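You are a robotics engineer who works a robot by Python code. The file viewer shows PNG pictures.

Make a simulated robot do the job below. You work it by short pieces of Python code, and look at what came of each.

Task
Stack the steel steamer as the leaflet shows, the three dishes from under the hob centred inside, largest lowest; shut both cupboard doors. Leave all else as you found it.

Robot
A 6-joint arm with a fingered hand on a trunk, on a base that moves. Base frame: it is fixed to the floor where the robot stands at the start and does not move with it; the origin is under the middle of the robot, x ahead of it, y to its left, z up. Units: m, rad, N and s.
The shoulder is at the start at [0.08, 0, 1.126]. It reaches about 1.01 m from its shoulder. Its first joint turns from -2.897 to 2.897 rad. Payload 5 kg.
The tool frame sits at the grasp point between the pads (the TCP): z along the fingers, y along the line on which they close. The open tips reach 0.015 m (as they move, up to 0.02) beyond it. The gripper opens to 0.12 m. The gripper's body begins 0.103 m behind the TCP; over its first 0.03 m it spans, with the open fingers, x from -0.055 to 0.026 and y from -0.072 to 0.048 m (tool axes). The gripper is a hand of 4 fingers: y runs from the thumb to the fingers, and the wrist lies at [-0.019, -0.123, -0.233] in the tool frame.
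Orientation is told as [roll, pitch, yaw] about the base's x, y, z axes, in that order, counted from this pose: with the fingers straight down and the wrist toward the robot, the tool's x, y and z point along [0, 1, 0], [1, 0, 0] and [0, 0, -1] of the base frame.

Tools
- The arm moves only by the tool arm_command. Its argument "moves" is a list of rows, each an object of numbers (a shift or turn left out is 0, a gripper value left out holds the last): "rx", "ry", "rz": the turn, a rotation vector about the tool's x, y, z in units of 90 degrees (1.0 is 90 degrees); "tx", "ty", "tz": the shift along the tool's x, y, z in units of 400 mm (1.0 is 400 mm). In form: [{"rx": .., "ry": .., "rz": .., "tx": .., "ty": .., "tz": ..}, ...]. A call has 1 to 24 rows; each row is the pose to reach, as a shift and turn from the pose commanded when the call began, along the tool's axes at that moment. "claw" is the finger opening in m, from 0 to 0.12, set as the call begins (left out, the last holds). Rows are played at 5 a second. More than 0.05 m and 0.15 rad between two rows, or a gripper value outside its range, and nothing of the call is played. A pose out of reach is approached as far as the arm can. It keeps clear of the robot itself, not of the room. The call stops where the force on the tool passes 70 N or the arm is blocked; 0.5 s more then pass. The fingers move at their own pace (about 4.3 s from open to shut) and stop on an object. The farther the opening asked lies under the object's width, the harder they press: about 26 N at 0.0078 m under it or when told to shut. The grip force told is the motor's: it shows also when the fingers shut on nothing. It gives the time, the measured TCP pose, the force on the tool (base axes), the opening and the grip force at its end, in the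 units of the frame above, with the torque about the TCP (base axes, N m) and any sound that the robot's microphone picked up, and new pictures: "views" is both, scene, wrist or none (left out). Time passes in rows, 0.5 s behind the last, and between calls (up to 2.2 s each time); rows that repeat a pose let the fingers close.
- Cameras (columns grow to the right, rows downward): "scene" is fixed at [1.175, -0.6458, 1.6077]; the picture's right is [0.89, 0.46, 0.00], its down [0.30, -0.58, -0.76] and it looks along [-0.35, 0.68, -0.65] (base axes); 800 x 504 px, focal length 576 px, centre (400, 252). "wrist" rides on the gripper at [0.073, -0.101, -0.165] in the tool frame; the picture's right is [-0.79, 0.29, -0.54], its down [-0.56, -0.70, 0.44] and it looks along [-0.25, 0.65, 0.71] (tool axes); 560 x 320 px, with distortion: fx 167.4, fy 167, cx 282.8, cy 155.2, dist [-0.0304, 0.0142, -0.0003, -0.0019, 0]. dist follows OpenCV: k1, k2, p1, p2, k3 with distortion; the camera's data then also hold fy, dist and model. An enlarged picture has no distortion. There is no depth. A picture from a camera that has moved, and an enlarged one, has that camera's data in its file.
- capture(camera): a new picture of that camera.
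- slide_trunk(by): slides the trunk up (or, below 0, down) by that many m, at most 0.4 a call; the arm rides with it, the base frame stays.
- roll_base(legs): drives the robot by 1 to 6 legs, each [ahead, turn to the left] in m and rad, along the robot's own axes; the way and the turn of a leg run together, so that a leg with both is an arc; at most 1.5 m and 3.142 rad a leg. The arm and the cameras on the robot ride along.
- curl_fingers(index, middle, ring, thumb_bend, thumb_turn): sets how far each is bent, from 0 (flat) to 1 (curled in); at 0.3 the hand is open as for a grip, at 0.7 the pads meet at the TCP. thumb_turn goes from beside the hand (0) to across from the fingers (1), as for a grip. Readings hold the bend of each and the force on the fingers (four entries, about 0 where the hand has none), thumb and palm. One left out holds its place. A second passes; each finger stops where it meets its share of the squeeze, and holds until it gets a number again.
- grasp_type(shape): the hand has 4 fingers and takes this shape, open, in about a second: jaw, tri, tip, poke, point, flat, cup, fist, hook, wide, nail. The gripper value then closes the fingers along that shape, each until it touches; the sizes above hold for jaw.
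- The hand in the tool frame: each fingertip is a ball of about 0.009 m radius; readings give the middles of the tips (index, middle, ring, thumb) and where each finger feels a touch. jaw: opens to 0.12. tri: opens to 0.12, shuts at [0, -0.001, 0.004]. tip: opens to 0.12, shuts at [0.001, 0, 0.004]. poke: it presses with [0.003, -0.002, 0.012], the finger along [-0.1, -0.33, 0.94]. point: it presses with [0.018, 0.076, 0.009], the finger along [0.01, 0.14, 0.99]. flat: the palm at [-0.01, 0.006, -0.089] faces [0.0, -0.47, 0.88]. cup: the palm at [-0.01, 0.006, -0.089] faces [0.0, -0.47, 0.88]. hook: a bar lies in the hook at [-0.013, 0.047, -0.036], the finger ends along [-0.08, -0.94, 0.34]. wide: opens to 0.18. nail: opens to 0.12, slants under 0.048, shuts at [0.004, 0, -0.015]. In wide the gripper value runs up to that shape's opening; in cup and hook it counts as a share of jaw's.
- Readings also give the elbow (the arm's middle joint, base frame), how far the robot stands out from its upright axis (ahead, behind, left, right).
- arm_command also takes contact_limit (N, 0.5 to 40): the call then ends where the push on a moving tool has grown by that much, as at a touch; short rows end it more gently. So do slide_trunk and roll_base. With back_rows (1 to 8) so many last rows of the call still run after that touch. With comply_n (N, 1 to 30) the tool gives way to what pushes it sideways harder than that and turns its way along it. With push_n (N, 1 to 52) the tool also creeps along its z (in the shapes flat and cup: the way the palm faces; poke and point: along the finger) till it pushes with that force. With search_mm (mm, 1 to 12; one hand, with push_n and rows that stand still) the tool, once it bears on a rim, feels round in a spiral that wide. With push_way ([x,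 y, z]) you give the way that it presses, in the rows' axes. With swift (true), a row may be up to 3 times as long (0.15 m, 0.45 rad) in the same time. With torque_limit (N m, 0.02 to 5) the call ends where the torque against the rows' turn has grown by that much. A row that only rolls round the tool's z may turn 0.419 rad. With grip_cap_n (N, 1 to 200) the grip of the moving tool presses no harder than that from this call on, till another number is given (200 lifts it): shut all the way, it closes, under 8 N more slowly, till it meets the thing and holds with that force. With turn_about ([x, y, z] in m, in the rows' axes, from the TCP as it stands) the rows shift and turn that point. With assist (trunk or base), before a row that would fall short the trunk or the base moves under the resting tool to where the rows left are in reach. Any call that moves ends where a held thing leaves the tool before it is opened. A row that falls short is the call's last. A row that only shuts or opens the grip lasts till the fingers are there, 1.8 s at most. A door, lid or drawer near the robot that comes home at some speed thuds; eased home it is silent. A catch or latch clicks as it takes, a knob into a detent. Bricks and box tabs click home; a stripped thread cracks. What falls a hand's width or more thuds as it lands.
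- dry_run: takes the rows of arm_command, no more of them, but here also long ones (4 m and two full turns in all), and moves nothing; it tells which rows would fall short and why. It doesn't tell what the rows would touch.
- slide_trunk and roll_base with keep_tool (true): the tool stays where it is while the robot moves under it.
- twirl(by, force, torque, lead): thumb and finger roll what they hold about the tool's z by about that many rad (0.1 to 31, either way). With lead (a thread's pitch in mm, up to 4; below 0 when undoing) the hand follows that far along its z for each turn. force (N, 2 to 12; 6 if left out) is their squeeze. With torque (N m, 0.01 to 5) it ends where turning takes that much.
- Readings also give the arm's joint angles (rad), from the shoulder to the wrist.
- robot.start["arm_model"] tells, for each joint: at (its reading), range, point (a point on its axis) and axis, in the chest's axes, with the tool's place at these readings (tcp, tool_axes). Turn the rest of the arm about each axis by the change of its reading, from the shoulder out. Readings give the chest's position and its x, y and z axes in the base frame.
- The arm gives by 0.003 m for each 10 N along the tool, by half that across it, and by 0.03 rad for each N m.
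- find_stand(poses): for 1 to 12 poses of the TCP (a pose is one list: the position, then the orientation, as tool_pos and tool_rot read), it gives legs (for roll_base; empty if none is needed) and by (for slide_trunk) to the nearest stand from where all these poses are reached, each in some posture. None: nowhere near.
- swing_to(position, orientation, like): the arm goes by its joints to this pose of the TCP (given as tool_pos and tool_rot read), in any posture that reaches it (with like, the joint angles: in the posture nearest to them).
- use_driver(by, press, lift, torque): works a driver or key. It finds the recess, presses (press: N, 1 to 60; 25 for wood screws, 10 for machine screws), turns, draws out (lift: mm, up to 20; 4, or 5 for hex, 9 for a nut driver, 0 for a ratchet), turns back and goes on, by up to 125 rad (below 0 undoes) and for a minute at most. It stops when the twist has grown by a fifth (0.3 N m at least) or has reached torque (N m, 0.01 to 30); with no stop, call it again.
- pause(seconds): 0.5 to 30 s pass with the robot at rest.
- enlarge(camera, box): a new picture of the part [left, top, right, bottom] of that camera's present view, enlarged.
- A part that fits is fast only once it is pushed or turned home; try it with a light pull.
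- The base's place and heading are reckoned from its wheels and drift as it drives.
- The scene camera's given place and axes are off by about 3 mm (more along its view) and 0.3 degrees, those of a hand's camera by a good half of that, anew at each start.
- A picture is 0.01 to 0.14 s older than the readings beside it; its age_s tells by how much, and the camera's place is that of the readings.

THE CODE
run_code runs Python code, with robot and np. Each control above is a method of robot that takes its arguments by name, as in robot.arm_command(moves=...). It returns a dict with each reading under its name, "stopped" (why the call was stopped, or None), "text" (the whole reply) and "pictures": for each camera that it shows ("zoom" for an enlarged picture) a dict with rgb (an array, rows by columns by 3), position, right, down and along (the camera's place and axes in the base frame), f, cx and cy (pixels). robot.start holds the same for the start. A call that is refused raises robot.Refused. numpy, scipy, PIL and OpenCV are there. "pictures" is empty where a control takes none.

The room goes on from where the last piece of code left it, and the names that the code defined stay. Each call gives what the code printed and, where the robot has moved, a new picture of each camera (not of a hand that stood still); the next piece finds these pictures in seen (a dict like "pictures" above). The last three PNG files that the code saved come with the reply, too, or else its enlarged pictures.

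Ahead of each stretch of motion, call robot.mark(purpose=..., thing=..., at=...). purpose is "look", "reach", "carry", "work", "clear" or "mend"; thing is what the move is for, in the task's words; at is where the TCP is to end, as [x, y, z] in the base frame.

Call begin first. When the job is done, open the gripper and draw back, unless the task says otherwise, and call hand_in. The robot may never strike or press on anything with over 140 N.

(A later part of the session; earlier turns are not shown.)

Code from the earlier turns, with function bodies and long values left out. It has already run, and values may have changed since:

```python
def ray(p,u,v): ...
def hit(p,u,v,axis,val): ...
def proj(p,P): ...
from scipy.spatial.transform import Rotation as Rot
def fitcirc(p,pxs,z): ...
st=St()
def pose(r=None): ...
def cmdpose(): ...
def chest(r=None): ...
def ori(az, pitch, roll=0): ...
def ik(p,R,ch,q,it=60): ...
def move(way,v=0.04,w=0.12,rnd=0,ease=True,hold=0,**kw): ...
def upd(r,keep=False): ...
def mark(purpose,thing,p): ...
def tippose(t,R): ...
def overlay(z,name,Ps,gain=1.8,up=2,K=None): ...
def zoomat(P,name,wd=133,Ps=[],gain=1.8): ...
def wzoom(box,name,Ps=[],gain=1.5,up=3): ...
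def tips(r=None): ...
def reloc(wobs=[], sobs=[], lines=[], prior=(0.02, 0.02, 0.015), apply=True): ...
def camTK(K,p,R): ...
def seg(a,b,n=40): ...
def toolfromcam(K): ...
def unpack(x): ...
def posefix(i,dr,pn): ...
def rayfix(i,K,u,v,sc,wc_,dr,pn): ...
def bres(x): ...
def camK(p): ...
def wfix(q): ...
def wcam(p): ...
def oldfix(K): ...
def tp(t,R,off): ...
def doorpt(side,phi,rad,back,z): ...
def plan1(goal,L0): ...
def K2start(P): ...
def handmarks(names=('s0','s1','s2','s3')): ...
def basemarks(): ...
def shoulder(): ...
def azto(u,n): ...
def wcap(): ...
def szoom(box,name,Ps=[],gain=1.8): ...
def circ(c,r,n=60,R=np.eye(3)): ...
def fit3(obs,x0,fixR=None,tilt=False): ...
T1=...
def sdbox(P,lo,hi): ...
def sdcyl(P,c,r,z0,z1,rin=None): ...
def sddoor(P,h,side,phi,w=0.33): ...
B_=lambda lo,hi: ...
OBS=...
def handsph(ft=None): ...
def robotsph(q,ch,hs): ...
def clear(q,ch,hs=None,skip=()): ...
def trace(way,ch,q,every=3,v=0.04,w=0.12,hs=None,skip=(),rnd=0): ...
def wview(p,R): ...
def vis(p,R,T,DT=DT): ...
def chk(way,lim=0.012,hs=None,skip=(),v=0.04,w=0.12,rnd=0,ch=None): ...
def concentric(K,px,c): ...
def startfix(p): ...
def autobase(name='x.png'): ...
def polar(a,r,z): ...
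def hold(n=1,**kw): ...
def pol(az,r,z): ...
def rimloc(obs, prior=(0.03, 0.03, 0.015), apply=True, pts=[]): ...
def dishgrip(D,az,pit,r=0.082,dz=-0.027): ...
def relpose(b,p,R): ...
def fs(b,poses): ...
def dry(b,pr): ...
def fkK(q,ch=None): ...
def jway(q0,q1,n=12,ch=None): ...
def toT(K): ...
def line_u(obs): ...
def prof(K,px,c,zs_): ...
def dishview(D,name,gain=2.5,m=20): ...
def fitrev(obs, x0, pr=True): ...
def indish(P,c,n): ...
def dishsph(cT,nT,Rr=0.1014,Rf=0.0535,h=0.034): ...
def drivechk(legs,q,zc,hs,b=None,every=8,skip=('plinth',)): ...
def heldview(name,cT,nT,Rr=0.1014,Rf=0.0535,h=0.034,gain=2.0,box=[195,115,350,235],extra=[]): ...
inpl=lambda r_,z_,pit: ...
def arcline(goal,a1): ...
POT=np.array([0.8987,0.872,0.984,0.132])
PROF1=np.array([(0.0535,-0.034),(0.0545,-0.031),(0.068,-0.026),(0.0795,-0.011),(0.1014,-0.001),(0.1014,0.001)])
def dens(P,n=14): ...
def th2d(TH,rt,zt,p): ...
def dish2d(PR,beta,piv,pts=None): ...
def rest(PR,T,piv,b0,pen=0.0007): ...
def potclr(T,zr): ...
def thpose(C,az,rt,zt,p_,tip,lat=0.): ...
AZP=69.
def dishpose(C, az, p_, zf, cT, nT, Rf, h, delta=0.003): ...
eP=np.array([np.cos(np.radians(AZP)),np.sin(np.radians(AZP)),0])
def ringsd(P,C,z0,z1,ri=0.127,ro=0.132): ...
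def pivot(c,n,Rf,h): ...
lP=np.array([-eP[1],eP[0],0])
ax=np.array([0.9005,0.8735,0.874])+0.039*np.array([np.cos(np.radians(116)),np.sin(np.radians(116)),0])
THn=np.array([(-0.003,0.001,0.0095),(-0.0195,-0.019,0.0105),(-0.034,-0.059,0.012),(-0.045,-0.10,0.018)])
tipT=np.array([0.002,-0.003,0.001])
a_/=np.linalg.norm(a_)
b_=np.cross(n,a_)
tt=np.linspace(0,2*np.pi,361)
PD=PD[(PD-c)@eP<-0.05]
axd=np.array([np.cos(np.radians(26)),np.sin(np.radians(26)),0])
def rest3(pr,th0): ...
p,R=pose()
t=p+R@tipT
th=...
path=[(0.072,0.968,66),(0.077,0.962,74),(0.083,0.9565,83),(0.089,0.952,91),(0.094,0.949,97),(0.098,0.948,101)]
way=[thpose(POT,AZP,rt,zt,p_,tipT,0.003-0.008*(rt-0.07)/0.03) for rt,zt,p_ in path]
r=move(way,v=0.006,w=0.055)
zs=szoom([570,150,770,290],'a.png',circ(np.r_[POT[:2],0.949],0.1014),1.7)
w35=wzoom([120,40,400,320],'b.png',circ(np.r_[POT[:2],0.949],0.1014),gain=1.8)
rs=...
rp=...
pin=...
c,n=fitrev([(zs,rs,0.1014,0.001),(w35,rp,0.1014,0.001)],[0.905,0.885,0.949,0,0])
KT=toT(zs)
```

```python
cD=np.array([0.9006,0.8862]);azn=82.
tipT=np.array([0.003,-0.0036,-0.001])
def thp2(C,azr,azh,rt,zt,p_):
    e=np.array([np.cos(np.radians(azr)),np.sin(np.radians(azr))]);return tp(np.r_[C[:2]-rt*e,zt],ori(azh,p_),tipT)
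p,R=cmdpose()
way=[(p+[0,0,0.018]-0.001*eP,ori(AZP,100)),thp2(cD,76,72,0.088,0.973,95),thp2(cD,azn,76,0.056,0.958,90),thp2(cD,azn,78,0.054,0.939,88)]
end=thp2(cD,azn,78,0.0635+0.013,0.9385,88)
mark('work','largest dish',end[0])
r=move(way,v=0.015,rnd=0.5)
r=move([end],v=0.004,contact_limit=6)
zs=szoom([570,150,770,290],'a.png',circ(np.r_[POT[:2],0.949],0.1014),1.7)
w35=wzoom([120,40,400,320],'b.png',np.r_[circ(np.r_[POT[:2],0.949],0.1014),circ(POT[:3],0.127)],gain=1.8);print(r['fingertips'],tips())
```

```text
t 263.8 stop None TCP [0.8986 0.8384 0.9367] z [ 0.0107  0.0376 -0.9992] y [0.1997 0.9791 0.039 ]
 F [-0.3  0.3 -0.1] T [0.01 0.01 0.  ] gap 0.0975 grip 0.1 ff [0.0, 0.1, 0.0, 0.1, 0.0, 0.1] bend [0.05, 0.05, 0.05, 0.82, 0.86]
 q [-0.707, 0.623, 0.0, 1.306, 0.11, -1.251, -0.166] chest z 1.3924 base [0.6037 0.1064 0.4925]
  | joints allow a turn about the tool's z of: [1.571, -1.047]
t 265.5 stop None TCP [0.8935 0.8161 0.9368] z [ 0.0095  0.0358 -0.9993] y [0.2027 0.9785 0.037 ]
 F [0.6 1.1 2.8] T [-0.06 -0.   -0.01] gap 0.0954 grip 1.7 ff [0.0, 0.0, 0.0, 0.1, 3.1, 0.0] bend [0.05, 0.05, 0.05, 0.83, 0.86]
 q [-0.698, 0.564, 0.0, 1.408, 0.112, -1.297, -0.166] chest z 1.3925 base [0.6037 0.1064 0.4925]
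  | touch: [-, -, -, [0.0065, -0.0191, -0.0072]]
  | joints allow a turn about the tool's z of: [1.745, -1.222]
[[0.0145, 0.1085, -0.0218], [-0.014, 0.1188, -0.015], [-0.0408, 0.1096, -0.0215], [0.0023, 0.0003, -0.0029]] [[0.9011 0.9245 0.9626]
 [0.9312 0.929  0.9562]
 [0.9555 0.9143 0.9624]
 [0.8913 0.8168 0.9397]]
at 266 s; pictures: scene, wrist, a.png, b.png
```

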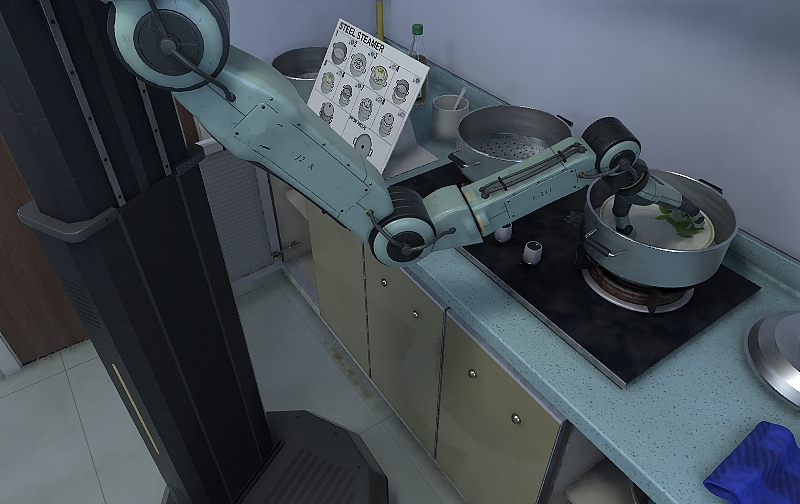

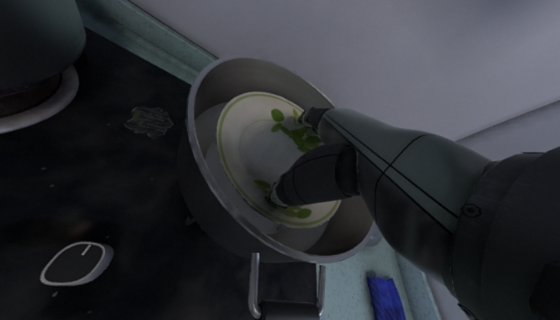

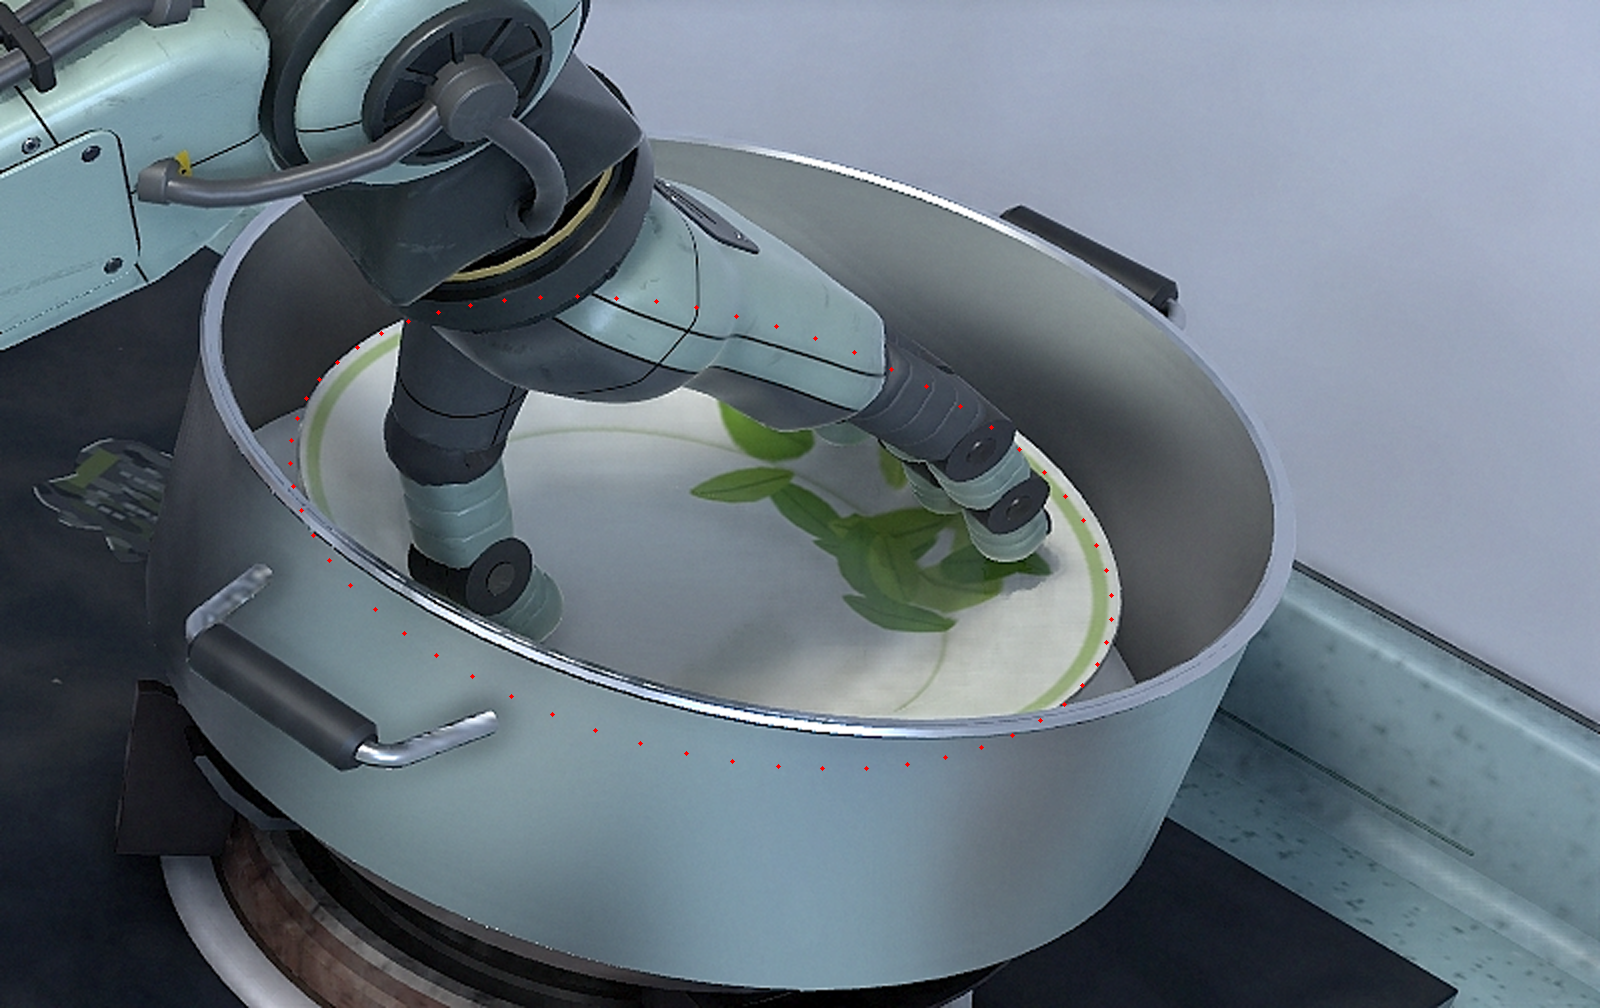

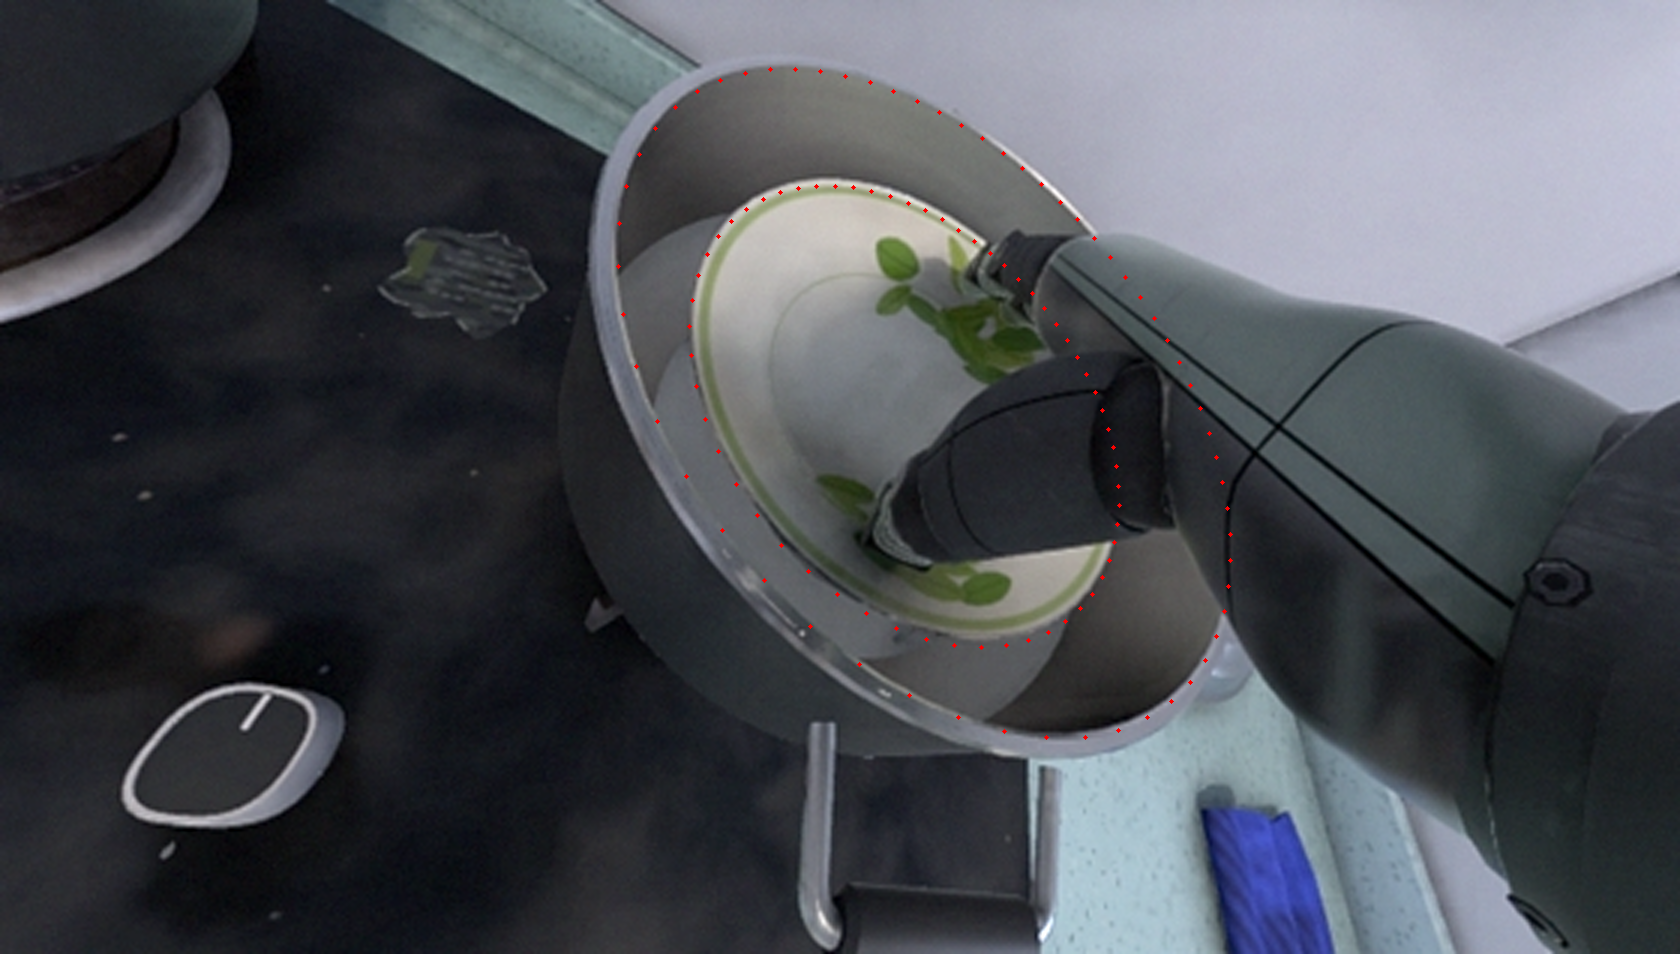

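```python
zt1=szoom([435,90,595,215],'a.png',[],1.9)
T1S=OBS.pop('t1');OBS['t1']=lambda P:ringsd(P,T1,0.875,0.969);OBS['t1h']=B_([0.47,0.685,0.925],[0.565,0.745,0.955])
def wallgrip(T,az,p_=109,depth=0.054,dr=0.):
    e=np.array([np.cos(np.radians(az)),np.sin(np.radians(az)),0]);return tp(np.array(T[:3])+(0.127-0.0085+dr)*e-[0,0,depth],ori(az,p_),np.array([0,-0.0105,0.003]))
AZT=-42
pG,RG=wallgrip(T1,AZT);p,R=cmdpose()
hs5=handsph([[0.008,0.035,0.004],[-0.014,0.035,0.005],[-0.036,0.035,0],[0,-0.035,0.003]])
up=[(p+[0,0.001,0.02],R),(p+[-0.01,0,0.095],ori(74,89))]
way=[(np.array([0.80,0.79,1.05]),ori(35,95)),(np.array([0.68,0.78,1.045]),ori(-10,103)),(wallgrip(T1,AZT,dr=-0.003)[0]+[0,0,0.10],RG)]
q=trace([cmdpose()]+up+way+[wallgrip(T1,AZT,dr=-0.002)],chest(),st.r['joint angles'],2,w=0.14,hs=hs5)
q=trace([wallgrip(T1,AZT),wallgrip(T1+[0,0,0.14,0],AZT),wallgrip(POT+[0,0,0.125,0],AZT,114),wallgrip(POT+[0,0,0.081,0],AZT,114)],chest(),q,3,hs=hs5[:6])
```

```text
0 [0.894 0.813 0.938] q [-0.7   0.56  1.41  0.11 -1.3  -0.16] e 0.0 wr [0.89 0.68 1.17] (0.008, 'pot', 23)
2 [0.888 0.814 1.001] q [-0.72  0.62  1.51  0.07 -1.46 -0.09] e 0.0 wr [0.87 0.68 1.23] (0.025, 'pot', 25)
4 [0.864 0.808 1.037] q [-0.79  0.65  1.59 -0.09 -1.6   0.13] e 0.0 wr [0.83 0.69 1.27] (0.043, 'pot', 25)
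6 [0.83  0.798 1.044] q [-0.9   0.66  1.61 -0.29 -1.73  0.42] e 0.0 wr [0.77 0.7  1.28] (0.049, 'pot', 25)
8 [0.795 0.79  1.05 ] q [-0.99  0.69  1.58 -0.45 -1.87  0.69] e 0.0 wr [0.72 0.72 1.29] (0.054, 'pot', 15)
10 [0.753 0.786 1.048] q [-1.07  0.73  1.5  -0.53 -2.    0.98] e 0.0 wr [0.68 0.74 1.3 ] (0.046, 'pot', 15)
11 [0.732 0.784 1.047] q [-1.11  0.76  1.46 -0.54 -2.01  1.14] e 0.022 wr [0.65 0.75 1.3 ] (0.05, 'pot', 15)
12 [0.711 0.783 1.046] q [-1.14  0.79  1.41 -0.54 -2.01  1.3 ] e 0.048 wr [0.63 0.76 1.3 ] (0.057, 'pot', 15)
13 [0.69  0.781 1.045] q [-1.17  0.82  1.36 -0.53 -2.01  1.46] e 0.072 wr [0.62 0.77 1.3 ] (0.068, 'pot', 10)
14 [0.671 0.781 1.041] q [-1.19  0.84  1.31 -0.49 -2.01  1.64] e 0.09 wr [0.6  0.78 1.3 ] (0.077, 'pot', 10)
15 [0.654 0.782 1.034] q [-1.2   0.86  1.26 -0.44 -2.01  1.83] e 0.099 wr [0.59 0.78 1.3 ] (0.065, 't1', 15)
16 [0.637 0.784 1.026] q [-1.22  0.87  1.22 -0.37 -2.01  2.02] e 0.104 wr [0.58 0.79 1.29] (0.045, 't1', 20)
17 [0.62  0.785 1.019] q [-1.23  0.88  1.17 -0.3  -2.01  2.21] e 0.106 wr [0.57 0.79 1.29] (0.033, 't1', 20)
18 [0.611 0.786 0.998] q [-1.24  0.87  1.13 -0.25 -2.01  2.34] e 0.089 wr [0.57 0.8  1.26] (0.01, 't1', 15)
19 [0.611 0.785 0.958] q [-1.24  0.83  1.07 -0.23 -2.01  2.36] e 0.051 wr [0.57 0.8  1.22] (-0.008, 't1', 15)
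20 [0.611 0.785 0.928] q [-1.23  0.81  1.01 -0.22 -2.01  2.38] e 0.022 wr [0.57 0.8  1.19] (0.007, 't1', 15)
21 [0.611 0.785 0.914] q [-1.23  0.81  0.98 -0.22 -2.01  2.39] e 0.008 wr [0.57 0.8  1.17] (0.014, 't1', 15)
  min clearance (-0.008, 't1', 15, 19)
0 [0.613 0.784 0.914] q [-1.23  0.8   0.99 -0.22 -2.01  2.39] e 0.01 wr [0.57 0.8  1.17] (0.031, 't1', 3)
1 [0.613 0.784 0.938] q [-1.23  0.81  1.04 -0.23 -2.01  2.37] e 0.033 wr [0.57 0.8  1.2 ] (0.047, 't1', 2)
2 [0.613 0.784 0.976] q [-1.23  0.84  1.11 -0.24 -2.01  2.35] e 0.071 wr [0.57 0.8  1.24] (0.081, 't1', 2)
3 [0.613 0.784 1.015] q [-1.24  0.88  1.16 -0.26 -2.01  2.32] e 0.108 wr [0.57 0.8  1.28] (0.122, 't1', 2)
4 [0.613 0.784 1.053] q [-1.24  0.93  1.21 -0.28 -2.01  2.29] e 0.143 wr [0.57 0.79 1.33] (0.168, 't1', 2)
5 [0.65  0.784 1.054] q [-1.18  0.92  1.24 -0.29 -2.01  2.22] e 0.144 wr [0.6  0.79 1.33] (0.172, 't1', 2)
6 [0.688 0.784 1.054] q [-1.12  0.9   1.26 -0.3  -2.01  2.15] e 0.139 wr [0.64 0.79 1.33] (0.173, 'pot', 3)
7 [0.727 0.784 1.054] q [-1.06  0.9   1.27 -0.3  -2.01  2.09] e 0.132 wr [0.68 0.79 1.33] (0.16, 'pot', 2)
8 [0.765 0.784 1.054] q [-0.99  0.9   1.26 -0.3  -2.01  2.03] e 0.121 wr [0.73 0.79 1.33] (0.154, 'pot', 2)
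9 [0.804 0.785 1.054] q [-0.93  0.91  1.24 -0.3  -2.01  1.98] e 0.108 wr [0.77 0.79 1.32] (0.151, 'pot', 2)
10 [0.842 0.785 1.054] q [-0.87  0.92  1.2  -0.29 -2.01  1.93] e 0.092 wr [0.81 0.79 1.32] (0.15, 'pot', 2)
11 [0.881 0.785 1.054] q [-0.81  0.94  1.15 -0.28 -2.01  1.88] e 0.073 wr [0.85 0.79 1.32] (0.147, 'pot', 2)
12 [0.919 0.785 1.054] q [-0.75  0.97  1.09 -0.27 -2.01  1.84] e 0.052 wr [0.89 0.79 1.32] (0.145, 'pot', 2)
13 [0.958 0.785 1.054] q [-0.69  1.01  1.   -0.25 -2.01  1.81] e 0.027 wr [0.93 0.78 1.32] (0.145, 'pot', 2)
15 [0.995 0.785 1.023] q [-0.64  1.03  0.86 -0.23 -1.95  1.79] e 0.0 wr [0.97 0.78 1.29] (0.12, 'pot', 3)
16 [0.995 0.785 1.009] q [-0.64  1.02  0.84 -0.23 -1.92  1.8 ] e 0.0 wr [0.97 0.78 1.27] (0.107, 'pot', 3)
  min clearance (0.031, 't1', 3, 0)
at 266 s; pictures: a.png
```

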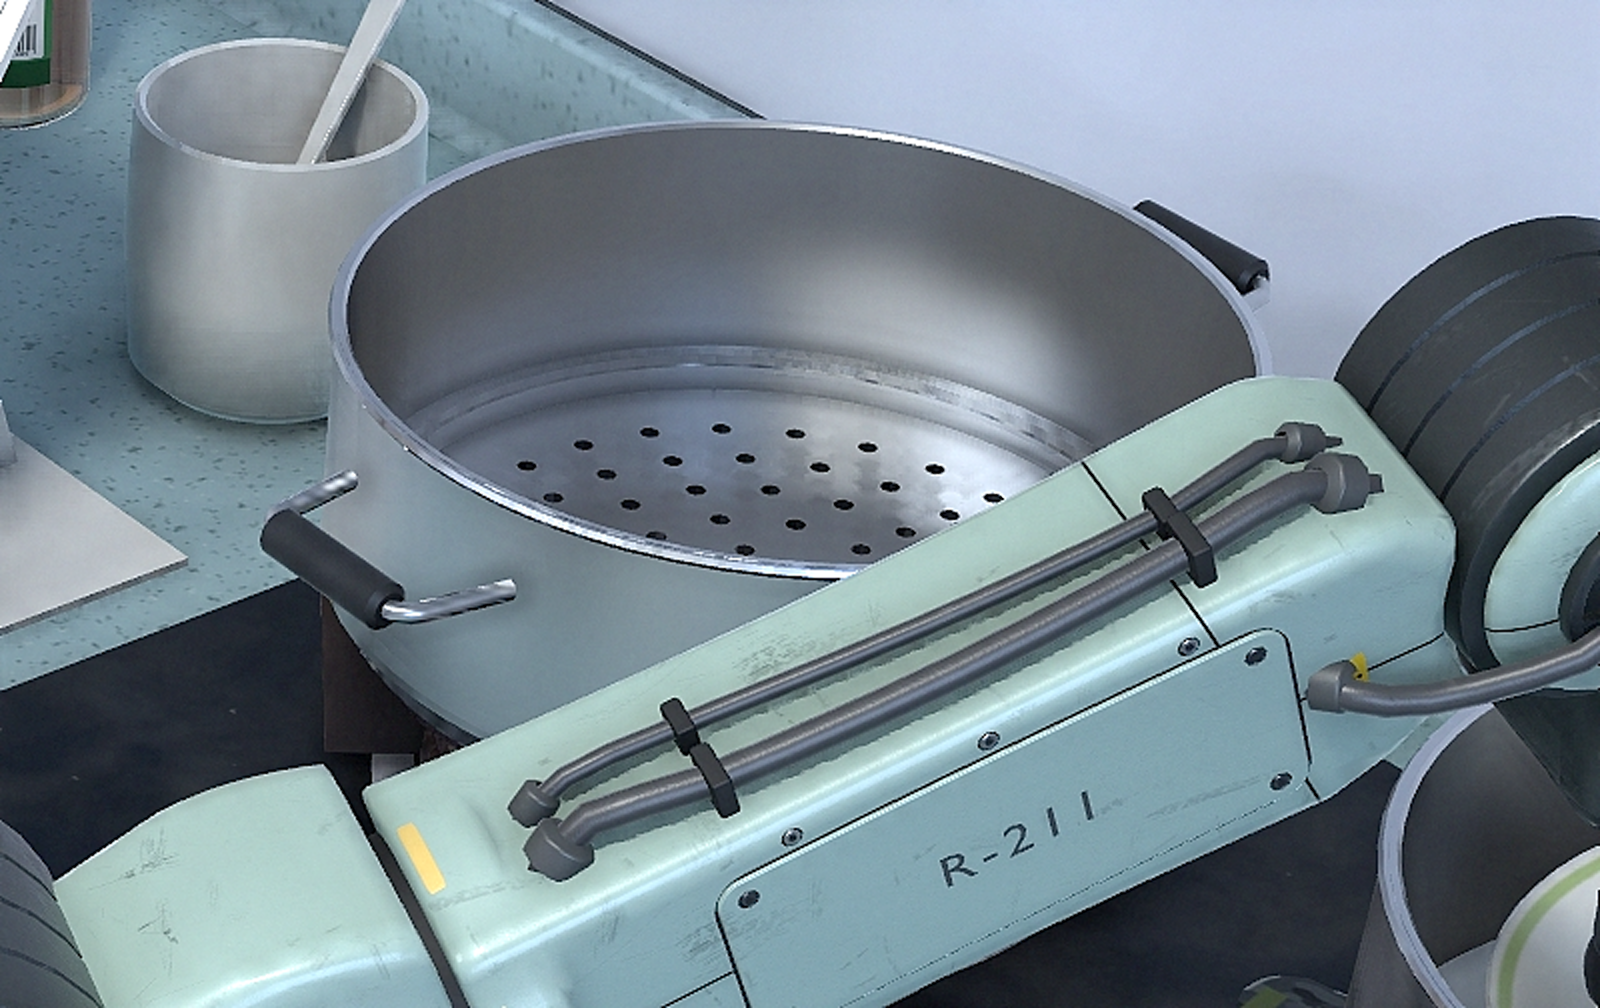

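```python
def bestik(pr,ch):
    out=None;a=np.degrees(np.arctan2(*(pr[0]-ch[0])[1::-1]));h=np.degrees(np.arctan2(ch[1][1,0],ch[1][0,0]));ha=np.degrees(np.arctan2(-pr[1][0,0],pr[1][1,0]))
    j7=np.radians((a-ha+180)%360-180)
    for j6 in (-1.5,-0.6):
        q,e=ik(*pr,ch,[-np.radians(a-h),0.7,0,1.0,0,j6,j7],120)
        if out is None or e<out[1]: out=(q,e)
        if e<1e-3: break
    return out
for az in (-42,-25,-10,10,30,-125,-145,-165,180):
    for zc_ in (1.39,1.45,1.50,1.555):
        ch=(np.r_[chest()[0][:2],zc_],chest()[1])
        o=[bestik(pr,ch) for pr in (wallgrip(T1,az),wallgrip(T1+[0,0,0.125,0],az,105),wallgrip(POT+[0,0,0.12,0],az,105),wallgrip(POT+[0,0,0.081,0],az,105))]
        if max(e for q,e in o)<0.03: print(az,zc_,[(round(q[3],2),round(q[5],2),round(q[6],2),round(e,3)) for q,e in [(list(map(float,q)),e) for q,e in o]])
```

```text
-42 1.5 [(0.62, -1.69, 2.46, 0.0), (0.93, -2.01, 2.38, 0.028), (0.52, -1.72, 1.89, 0.0), (0.21, -1.51, 1.97, 0.002)]
-42 1.555 [(0.44, -1.52, 2.49, 0.01), (0.77, -1.93, 2.43, 0.0), (0.05, -1.41, 2.01, 0.007), (0.42, -1.54, 1.95, 0.02)]
-25 1.45 [(0.69, -1.73, 2.11, 0.0), (0.94, -2.01, 2.01, 0.019), (0.33, -1.58, 1.61, 0.0), (0.06, -1.38, 1.69, 0.007)]
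-25 1.5 [(0.33, -1.48, 2.18, 0.0), (0.84, -1.94, 2.06, 0.0), (0.33, -1.51, 1.64, 0.011), (0.42, -1.5, 1.64, 0.02)]
-10 1.39 [(0.72, -1.74, 1.81, 0.0), (0.91, -2.01, 1.71, 0.005), (0.03, -1.39, 1.4, 0.008), (0.03, -1.35, 1.41, 0.014)]
-10 1.45 [(0.41, -1.51, 1.88, 0.0), (0.82, -1.9, 1.76, 0.0), (0.43, -1.52, 1.35, 0.016), (0.4, -1.46, 1.37, 0.024)]
-125 1.5 [(0.4, -1.53, -2.24, 0.02), (0.56, -1.83, -2.18, 0.0), (0.72, -2.01, -2.73, 0.017), (0.58, -1.92, -2.75, 0.0)]
-145 1.45 [(0.4, -1.5, -1.88, 0.028), (0.21, -1.6, -1.88, 0.0), (0.64, -2.0, -2.32, 0.0), (0.52, -1.88, -2.35, 0.0)]
at 266 s; pictures: none, as the robot has not moved
```

```python
ch=(np.r_[chest()[0][:2],1.495],chest()[1]);AZT=-42
pG,RG=wallgrip(T1,AZT)
way=[(np.array([0.80,0.80,1.10]),ori(35,97)),(np.array([0.68,0.79,1.06]),ori(-10,105)),(wallgrip(T1,AZT,dr=-0.003)[0]+[0,0,0.10],RG)]
q=trace([(up[-1][0]+[0,0,0.02],up[-1][1])]+way+[wallgrip(T1,AZT,dr=-0.002)],ch,st.r['joint angles'],3,w=0.14,hs=hs5)
q=trace([wallgrip(T1,AZT),wallgrip(T1+[0,0,0.04,0],AZT,113),wallgrip(T1+[0.07,0.015,0.135,0],AZT,114),wallgrip(POT+[0,0,0.12,0],AZT,114),wallgrip(POT+[0,0,0.081,0],AZT,114)],ch,q,2,hs=hs5[:6])
```

```text
0 [0.884 0.813 1.053] q [-0.73  0.57  1.45  0.04 -1.35 -0.06] e 0.0 wr [0.87 0.69 1.28] (0.062, 'pot', 25)
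3 [0.841 0.807 1.077] q [-0.86  0.59  1.51 -0.22 -1.54  0.36] e 0.0 wr [0.79 0.7  1.32] (0.082, 'pot', 25)
6 [0.79  0.799 1.097] q [-0.99  0.67  1.46 -0.41 -1.78  0.78] e 0.0 wr [0.72 0.73 1.34] (0.098, 'pot', 15)
9 [0.729 0.794 1.076] q [-1.1   0.71  1.32 -0.47 -1.92  1.26] e 0.0 wr [0.66 0.76 1.33] (0.075, 'pot', 10)
12 [0.67  0.789 1.053] q [-1.17  0.77  1.16 -0.39 -2.01  1.77] e 0.008 wr [0.61 0.78 1.31] (0.081, 't1', 25)
13 [0.653 0.788 1.042] q [-1.19  0.78  1.11 -0.35 -2.01  1.95] e 0.011 wr [0.6  0.79 1.3 ] (0.071, 't1', 25)
14 [0.636 0.787 1.031] q [-1.21  0.79  1.05 -0.3  -2.01  2.12] e 0.011 wr [0.58 0.79 1.29] (0.053, 't1', 15)
15 [0.619 0.786 1.02 ] q [-1.23  0.8   1.   -0.25 -2.01  2.3 ] e 0.008 wr [0.57 0.8  1.28] (0.036, 't1', 15)
18 [0.611 0.785 0.928] q [-1.23  0.82  0.7  -0.2  -1.76  2.45] e 0.0 wr [0.57 0.8  1.19] (0.018, 't1', 10)
19 [0.611 0.785 0.914] q [-1.23  0.83  0.63 -0.2  -1.71  2.46] e 0.0 wr [0.57 0.8  1.17] (0.017, 't1', 23)
  min clearance (0.017, 't1', 23, 19)
0 [0.613 0.784 0.914] q [-1.23  0.82  0.65 -0.2  -1.72  2.46] e 0.0 wr [0.57 0.8  1.17] (0.034, 't1', 3)
2 [0.625 0.786 0.97 ] q [-1.2   0.74  0.97 -0.17 -1.9   2.38] e 0.0 wr [0.6  0.79 1.23] (0.087, 't1', 3)
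4 [0.668 0.796 1.029] q [-1.12  0.78  1.09 -0.18 -2.01  2.29] e 0.005 wr [0.64 0.79 1.29] (0.145, 'pot', 3)
5 [0.696 0.798 1.049] q [-1.08  0.79  1.11 -0.19 -2.01  2.23] e 0.018 wr [0.67 0.8  1.31] (0.15, 'pot', 3)
6 [0.733 0.797 1.049] q [-1.02  0.79  1.12 -0.2  -2.01  2.17] e 0.014 wr [0.71 0.79 1.31] (0.142, 'pot', 3)
7 [0.77  0.795 1.049] q [-0.97  0.79  1.11 -0.2  -2.01  2.11] e 0.008 wr [0.74 0.79 1.31] (0.139, 'pot', 3)
8 [0.807 0.794 1.049] q [-0.91  0.81  1.09 -0.21 -2.01  2.06] e 0.0 wr [0.78 0.79 1.31] (0.139, 'pot', 3)
10 [0.881 0.79  1.048] q [-0.8   0.85  1.   -0.22 -1.94  1.96] e 0.0 wr [0.86 0.79 1.31] (0.139, 'pot', 2)
12 [0.956 0.787 1.048] q [-0.69  0.93  0.85 -0.22 -1.84  1.87] e 0.0 wr [0.93 0.78 1.31] (0.14, 'pot', 3)
14 [0.995 0.785 1.022] q [-0.64  0.99  0.64 -0.22 -1.69  1.85] e 0.0 wr [0.97 0.78 1.29] (0.119, 'pot', 3)
15 [0.995 0.785 1.009] q [-0.64  1.    0.59 -0.22 -1.65  1.86] e 0.0 wr [0.97 0.78 1.27] (0.107, 'pot', 3)
  min clearance (0.034, 't1', 3, 0)
at 266 s; pictures: none, as the robot has not moved
```

```python
mark('clear','largest dish',pose()[0]+[0,0,0.128])
r=upd(robot.slide_trunk(by=0.128))
zd1=szoom([570,150,770,290],'c.png',circ(np.r_[POT[:2],0.949],0.1014),1.7)
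mark('reach','steamer tier',pG)
way=[(np.array([0.80,0.80,1.065]),ori(35,97)),(np.array([0.68,0.79,1.045]),ori(-10,105)),(wallgrip(T1,AZT,dr=-0.003)[0]+[0,0,0.098],RG)]
q=trace([cmdpose()]+way,chest(),st.r['joint angles'],4,w=0.14,hs=hs5)
r=move(way,w=0.13,claw=0.05);print(r['fingertips'])
zs=szoom([435,40,665,225],'a.png',np.r_[circ(T1[:3],0.127),tips()],1.7)
w36=wzoom([0,0,420,320],'b.png',np.r_[circ(T1[:3],0.127),circ(POT[:3],0.127),circ(np.r_[POT[:2],0.949],0.1014)],gain=1.8)
```

```text
t 267.6 stop None TCP [0.8938 0.8153 1.0641] z [ 0.0095  0.0358 -0.9993] y [0.2027 0.9785 0.037 ]
 F [ 0.4  0.3 -0.9] T [0.02 0.01 0.05] gap 0.0977 grip 0.1 ff [0.0, 0.1, 0.0, 0.1, 0.0, 0.0] bend [0.05, 0.05, 0.05, 0.81, 0.86]
 q [-0.698, 0.56, 0.0, 1.407, 0.113, -1.292, -0.168] chest z 1.5217 base [0.6037 0.1064 0.4925]
0 [0.894 0.815 1.064] q [-0.7   0.56  1.41  0.11 -1.29 -0.17] e 0.0 wr [0.89 0.68 1.29] (0.074, 'pot', 25)
4 [0.834 0.806 1.065] q [-0.88  0.56  1.45 -0.25 -1.48  0.45] e 0.0 wr [0.78 0.71 1.3 ] (0.07, 'pot', 25)
8 [0.761 0.797 1.058] q [-1.05  0.63  1.33 -0.44 -1.74  1.06] e 0.0 wr [0.69 0.75 1.31] (0.055, 'pot', 15)
12 [0.679 0.79  1.045] q [-1.16  0.73  1.12 -0.4  -1.93  1.71] e 0.0 wr [0.62 0.78 1.3 ] (0.074, 't1', 25)
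16 [0.616 0.786 1.015] q [-1.23  0.79  0.93 -0.23 -1.95  2.35] e 0.0 wr [0.57 0.8  1.28] (0.034, 't1', 15)
17 [0.61  0.786 1.012] q [-1.24  0.8   0.91 -0.21 -1.95  2.41] e 0.0 wr [0.57 0.8  1.27] (0.029, 't1', 15)
  min clearance (0.029, 't1', 15, 17)
t 271.5 stop None TCP [0.6104 0.7856 1.0137] z [-0.2364  0.2189 -0.9467] y [ 0.7045 -0.6323 -0.3222]
 F [ 0.2  0.2 -0.3] T [ 0.01 -0.02 -0.02] gap 0.0508 grip 0.0 ff [0.0, 0.0, 0.0, 0.0, 0.0, 0.1] bend [0.54, 0.53, 0.53, 0.53, 1.0]
 q [-1.237, 0.801, 0.0, 0.904, -0.215, -1.946, 2.412] chest z 1.5217 base [0.6037 0.1064 0.4925]
  | joints allow a turn about the tool's z of: [0.698, -4.712]
[[0.0075, 0.0338, 0.0046], [-0.014, 0.0335, 0.0041], [-0.0351, 0.0356, -0.0003], [0.0002, -0.0355, 0.0031]]
at 272 s; pictures: scene, wrist, c.png, a.png, b.png
```

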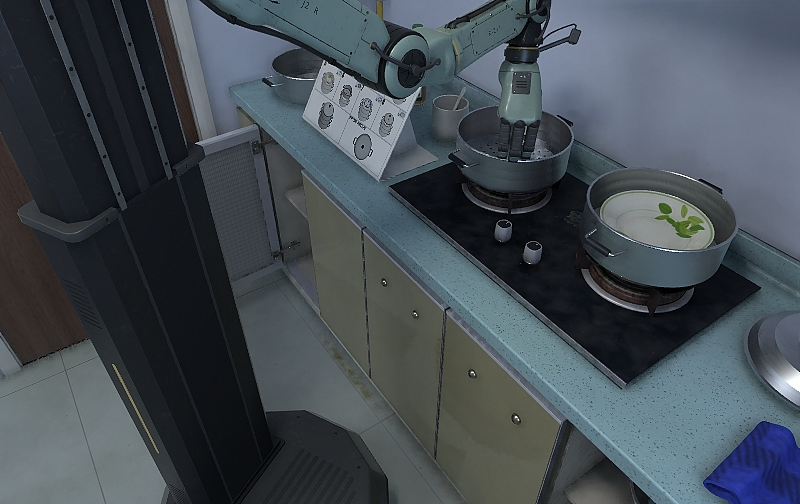

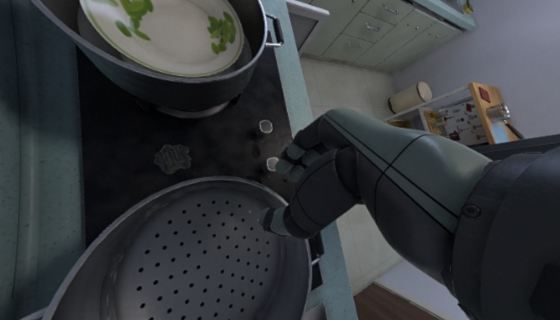

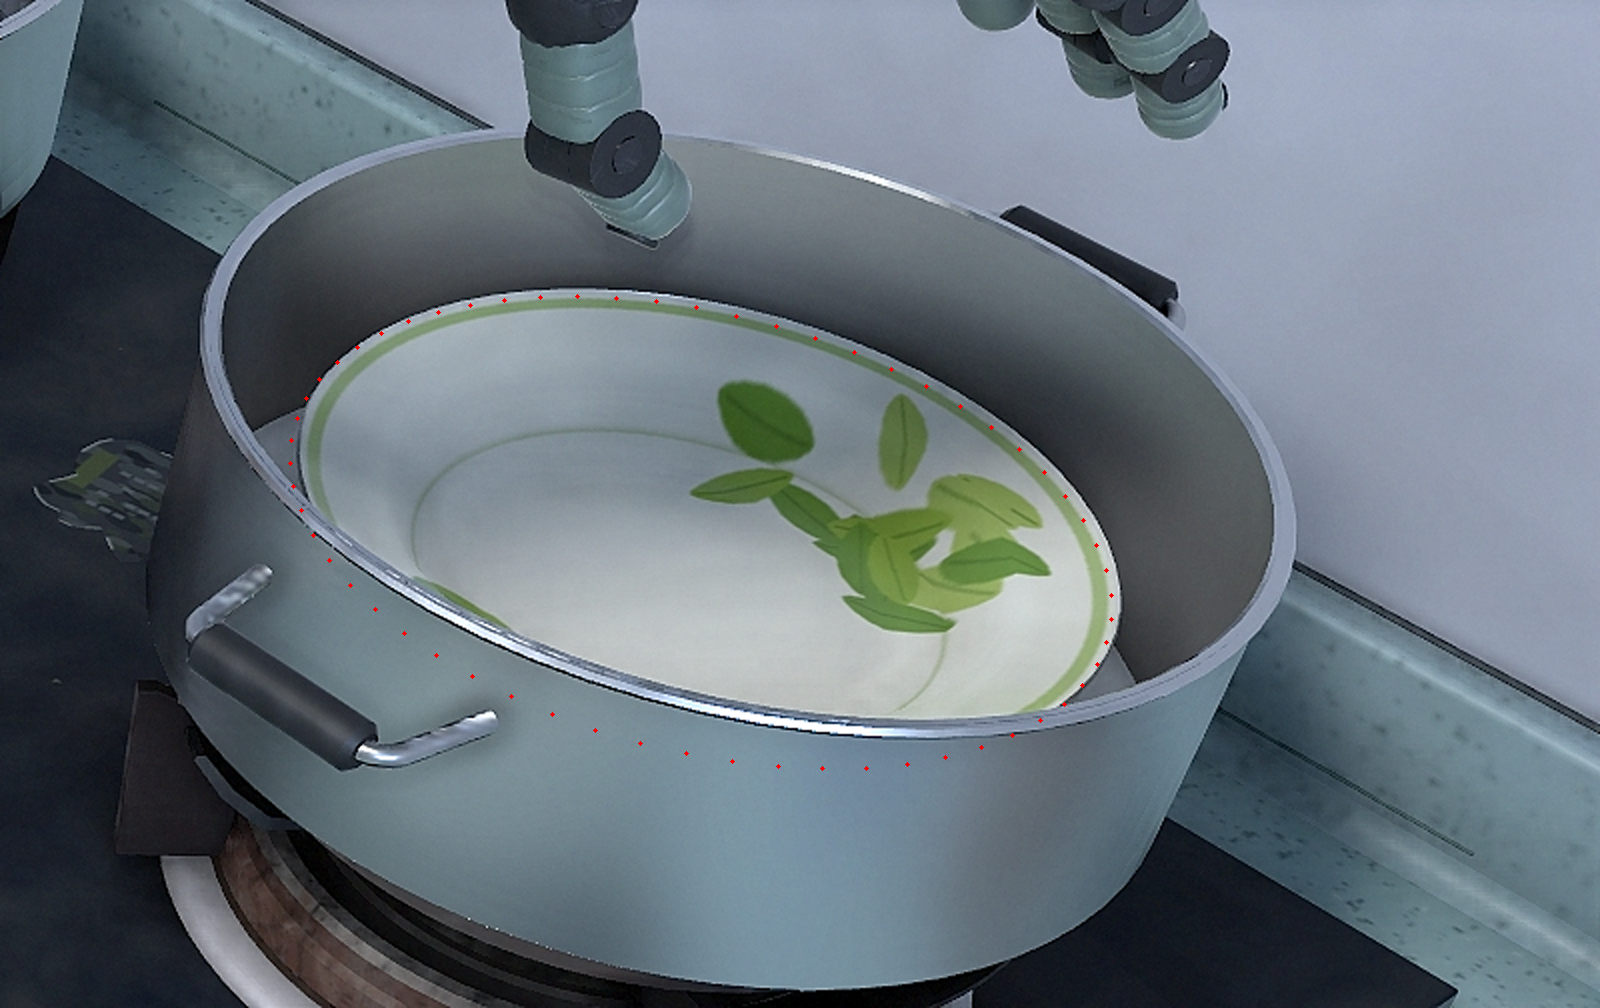

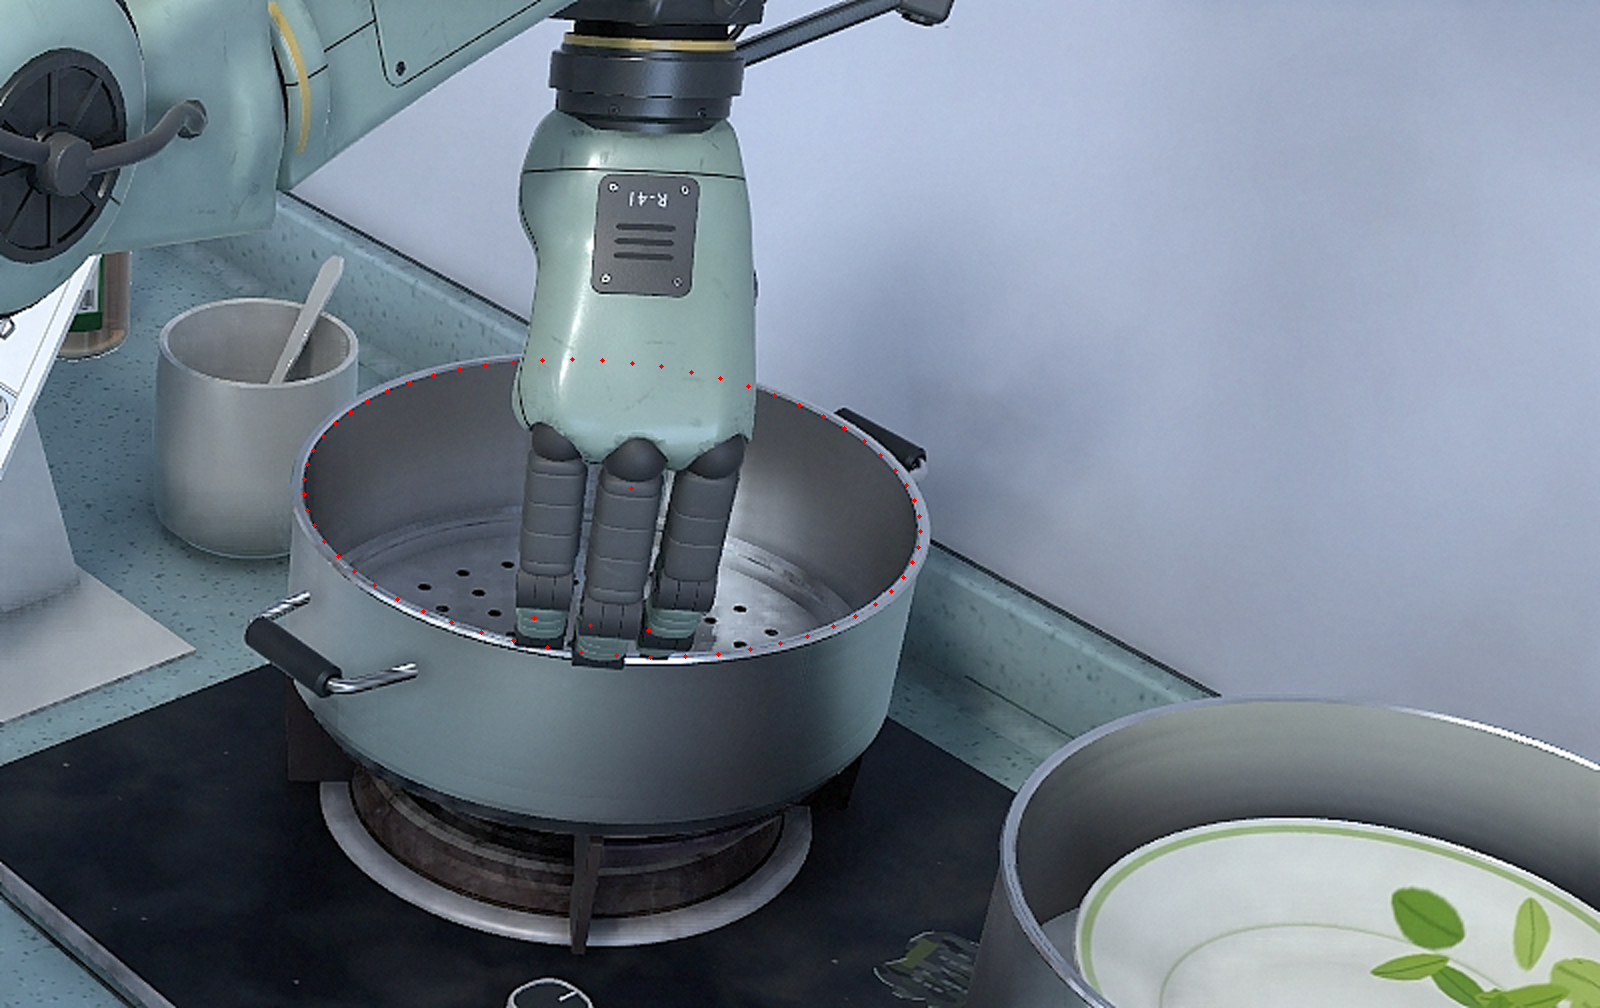

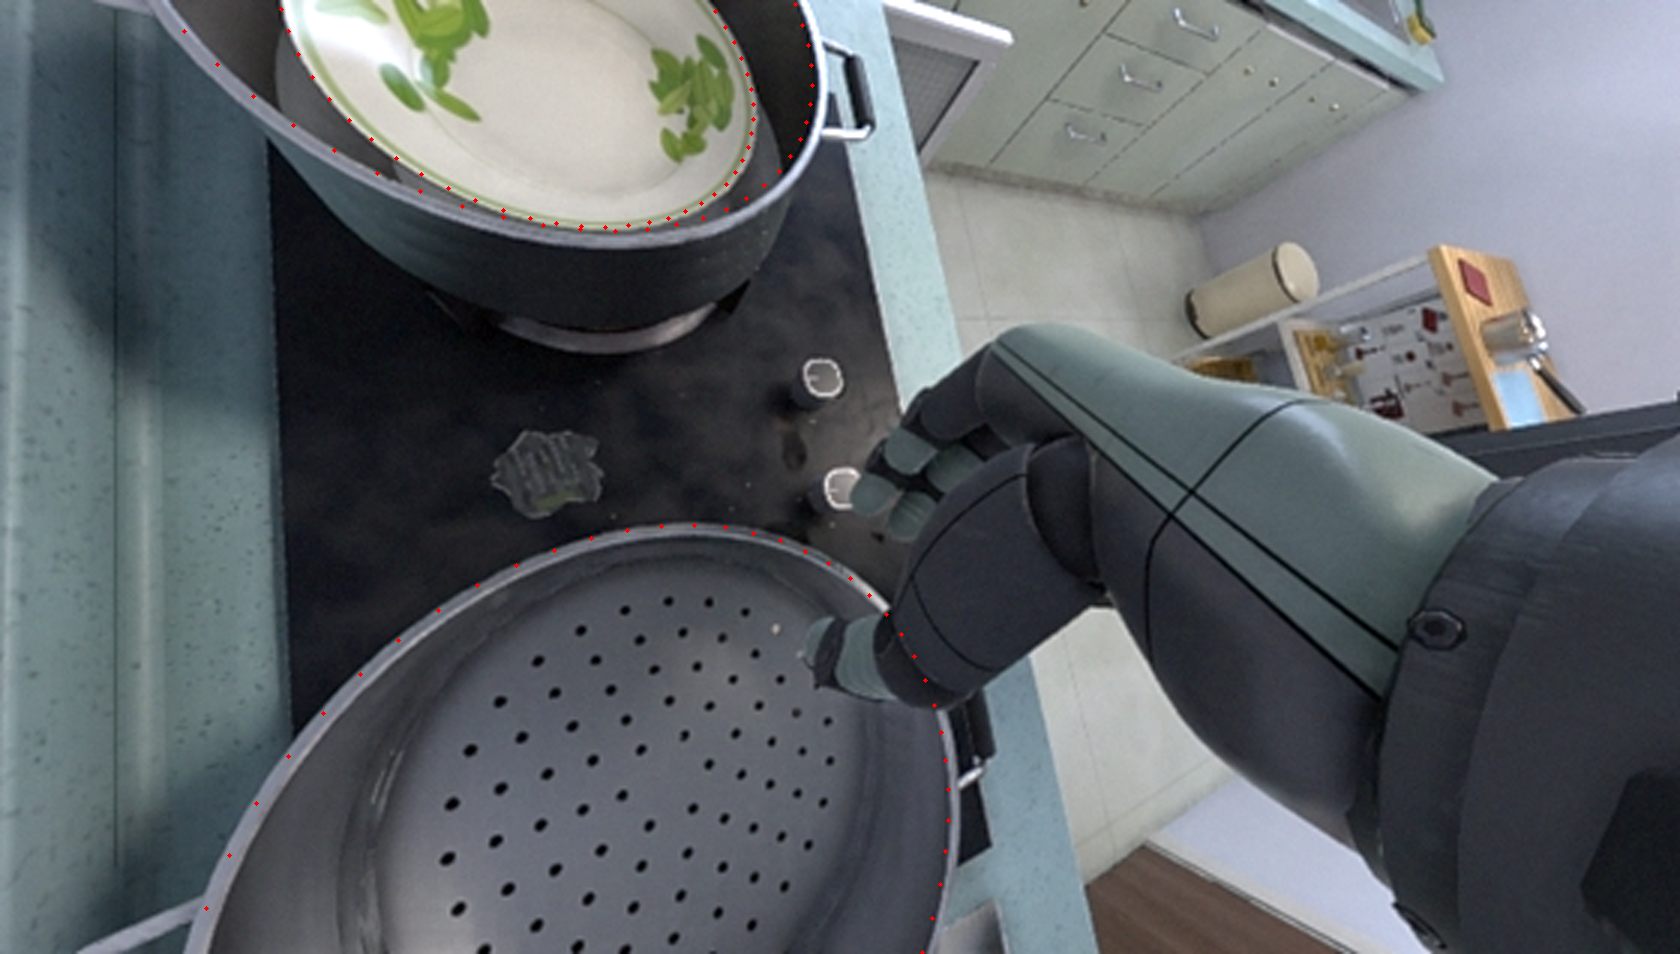

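```python
def hitcyl(K,u,v,C,Rr,far=False):
    o,d=ray(K,u,v);a=d[:2]@d[:2];b=2*d[:2]@(o[:2]-C[:2]);c_=(o[:2]-C[:2])@(o[:2]-C[:2])-Rr**2;t=(-b+(1 if far else -1)*np.sqrt(b*b-4*a*c_))/2/a;P=o+t*d
    return round(float(np.degrees(np.arctan2(P[1]-C[1],P[0]-C[0]))),1),round(float(P[2]),4)
tin=np.array([(346,320),(365,262),(420,205),(500,164),(600,137),(720,125),(850,132),(980,160),(1100,207),(1200,275),(1250,345),(365,385),(430,447),(540,506),(680,549),(800,565)])/2
tw=np.array([(700,533),(620,537),(540,563),(460,609),(380,669),(310,742),(255,826),(215,915),(780,549),(840,583),(945,750),(948,830),(935,915)])/3
x=fit3([(zt1,tin)],np.r_[T1[:3],0.127],fixR=0.127);print(fitcirc(zt1,tin,0.969),fitcirc(w36,tw,0.969))
hm=handmarks();U=proj(zs,np.array(hm))*2;obs=[(613,187),(684,190),(678,282),(605,279)];print(U)
so=[(zs,*(np.array(min(obs,key=lambda o:np.linalg.norm(np.array(o)-u)))/2),P) for u,P in zip(U,hm)]
reloc([],so,prior=(0.02,0.02,0.002),apply=False)
print('pot',hitcyl(zd1,265/2,572/2,POT,0.129),hitcyl(zd1,492/2,720/2,POT,0.129),'t1',hitcyl(zt1,352/2,481/2,T1,0.129),hitcyl(zt1,510/2,590/2,T1,0.129))
for K,a,z_ in ((zd1,[(205,642),(360,750),(1012,220),(1167,298)],0.962),(zt1,[(278,527),(385,607),(1142,214),(1257,277)],0.947)):
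    P=np.array([hit(K,u/2,v/2,2,z_) for u,v in a]);d=P[2:].mean(0)-P[:2].mean(0);print(np.round(P,3).tolist(),np.degrees(np.arctan2(d[1],d[0])),P.mean(0))
```

```text
fit [0.5133 0.8729 0.9671 0.127 ] rms mm 0.59
(array([0.5154, 0.8706]), 0.1268, 0.001) (array([0.5134, 0.8702]), 0.1262, 0.0008)
[[676.0077 183.6518]
 [667.828  275.3836]
 [596.8159 272.6127]
 [604.6325 182.0717]]
reloc [ 0.0053 -0.001   0.    ] sd [0.0014 0.0015 0.002 ] res [ 0.1  0.  -0.2 -0.   0.1  0.3  0.1  0.  -0.1 -0.1 -0.2 -0.1  0.3 -0.
  0. ]
pot (-107.8, 0.9598) (-75.6, 0.9613) t1 (-112.2, 0.9376) (-78.1, 0.9423)
[[0.871, 0.713, 0.962], [0.921, 0.711, 0.962], [0.872, 1.045, 0.962], [0.92, 1.045, 0.962]] 89.97954871346239 [0.896  0.8783 0.962 ]
[[0.487, 0.708, 0.947], [0.536, 0.706, 0.947], [0.494, 1.038, 0.947], [0.541, 1.036, 0.947]] 89.03552003948278 [0.5146 0.872  0.947 ]
at 272 s; pictures: none, as the robot has not moved
```

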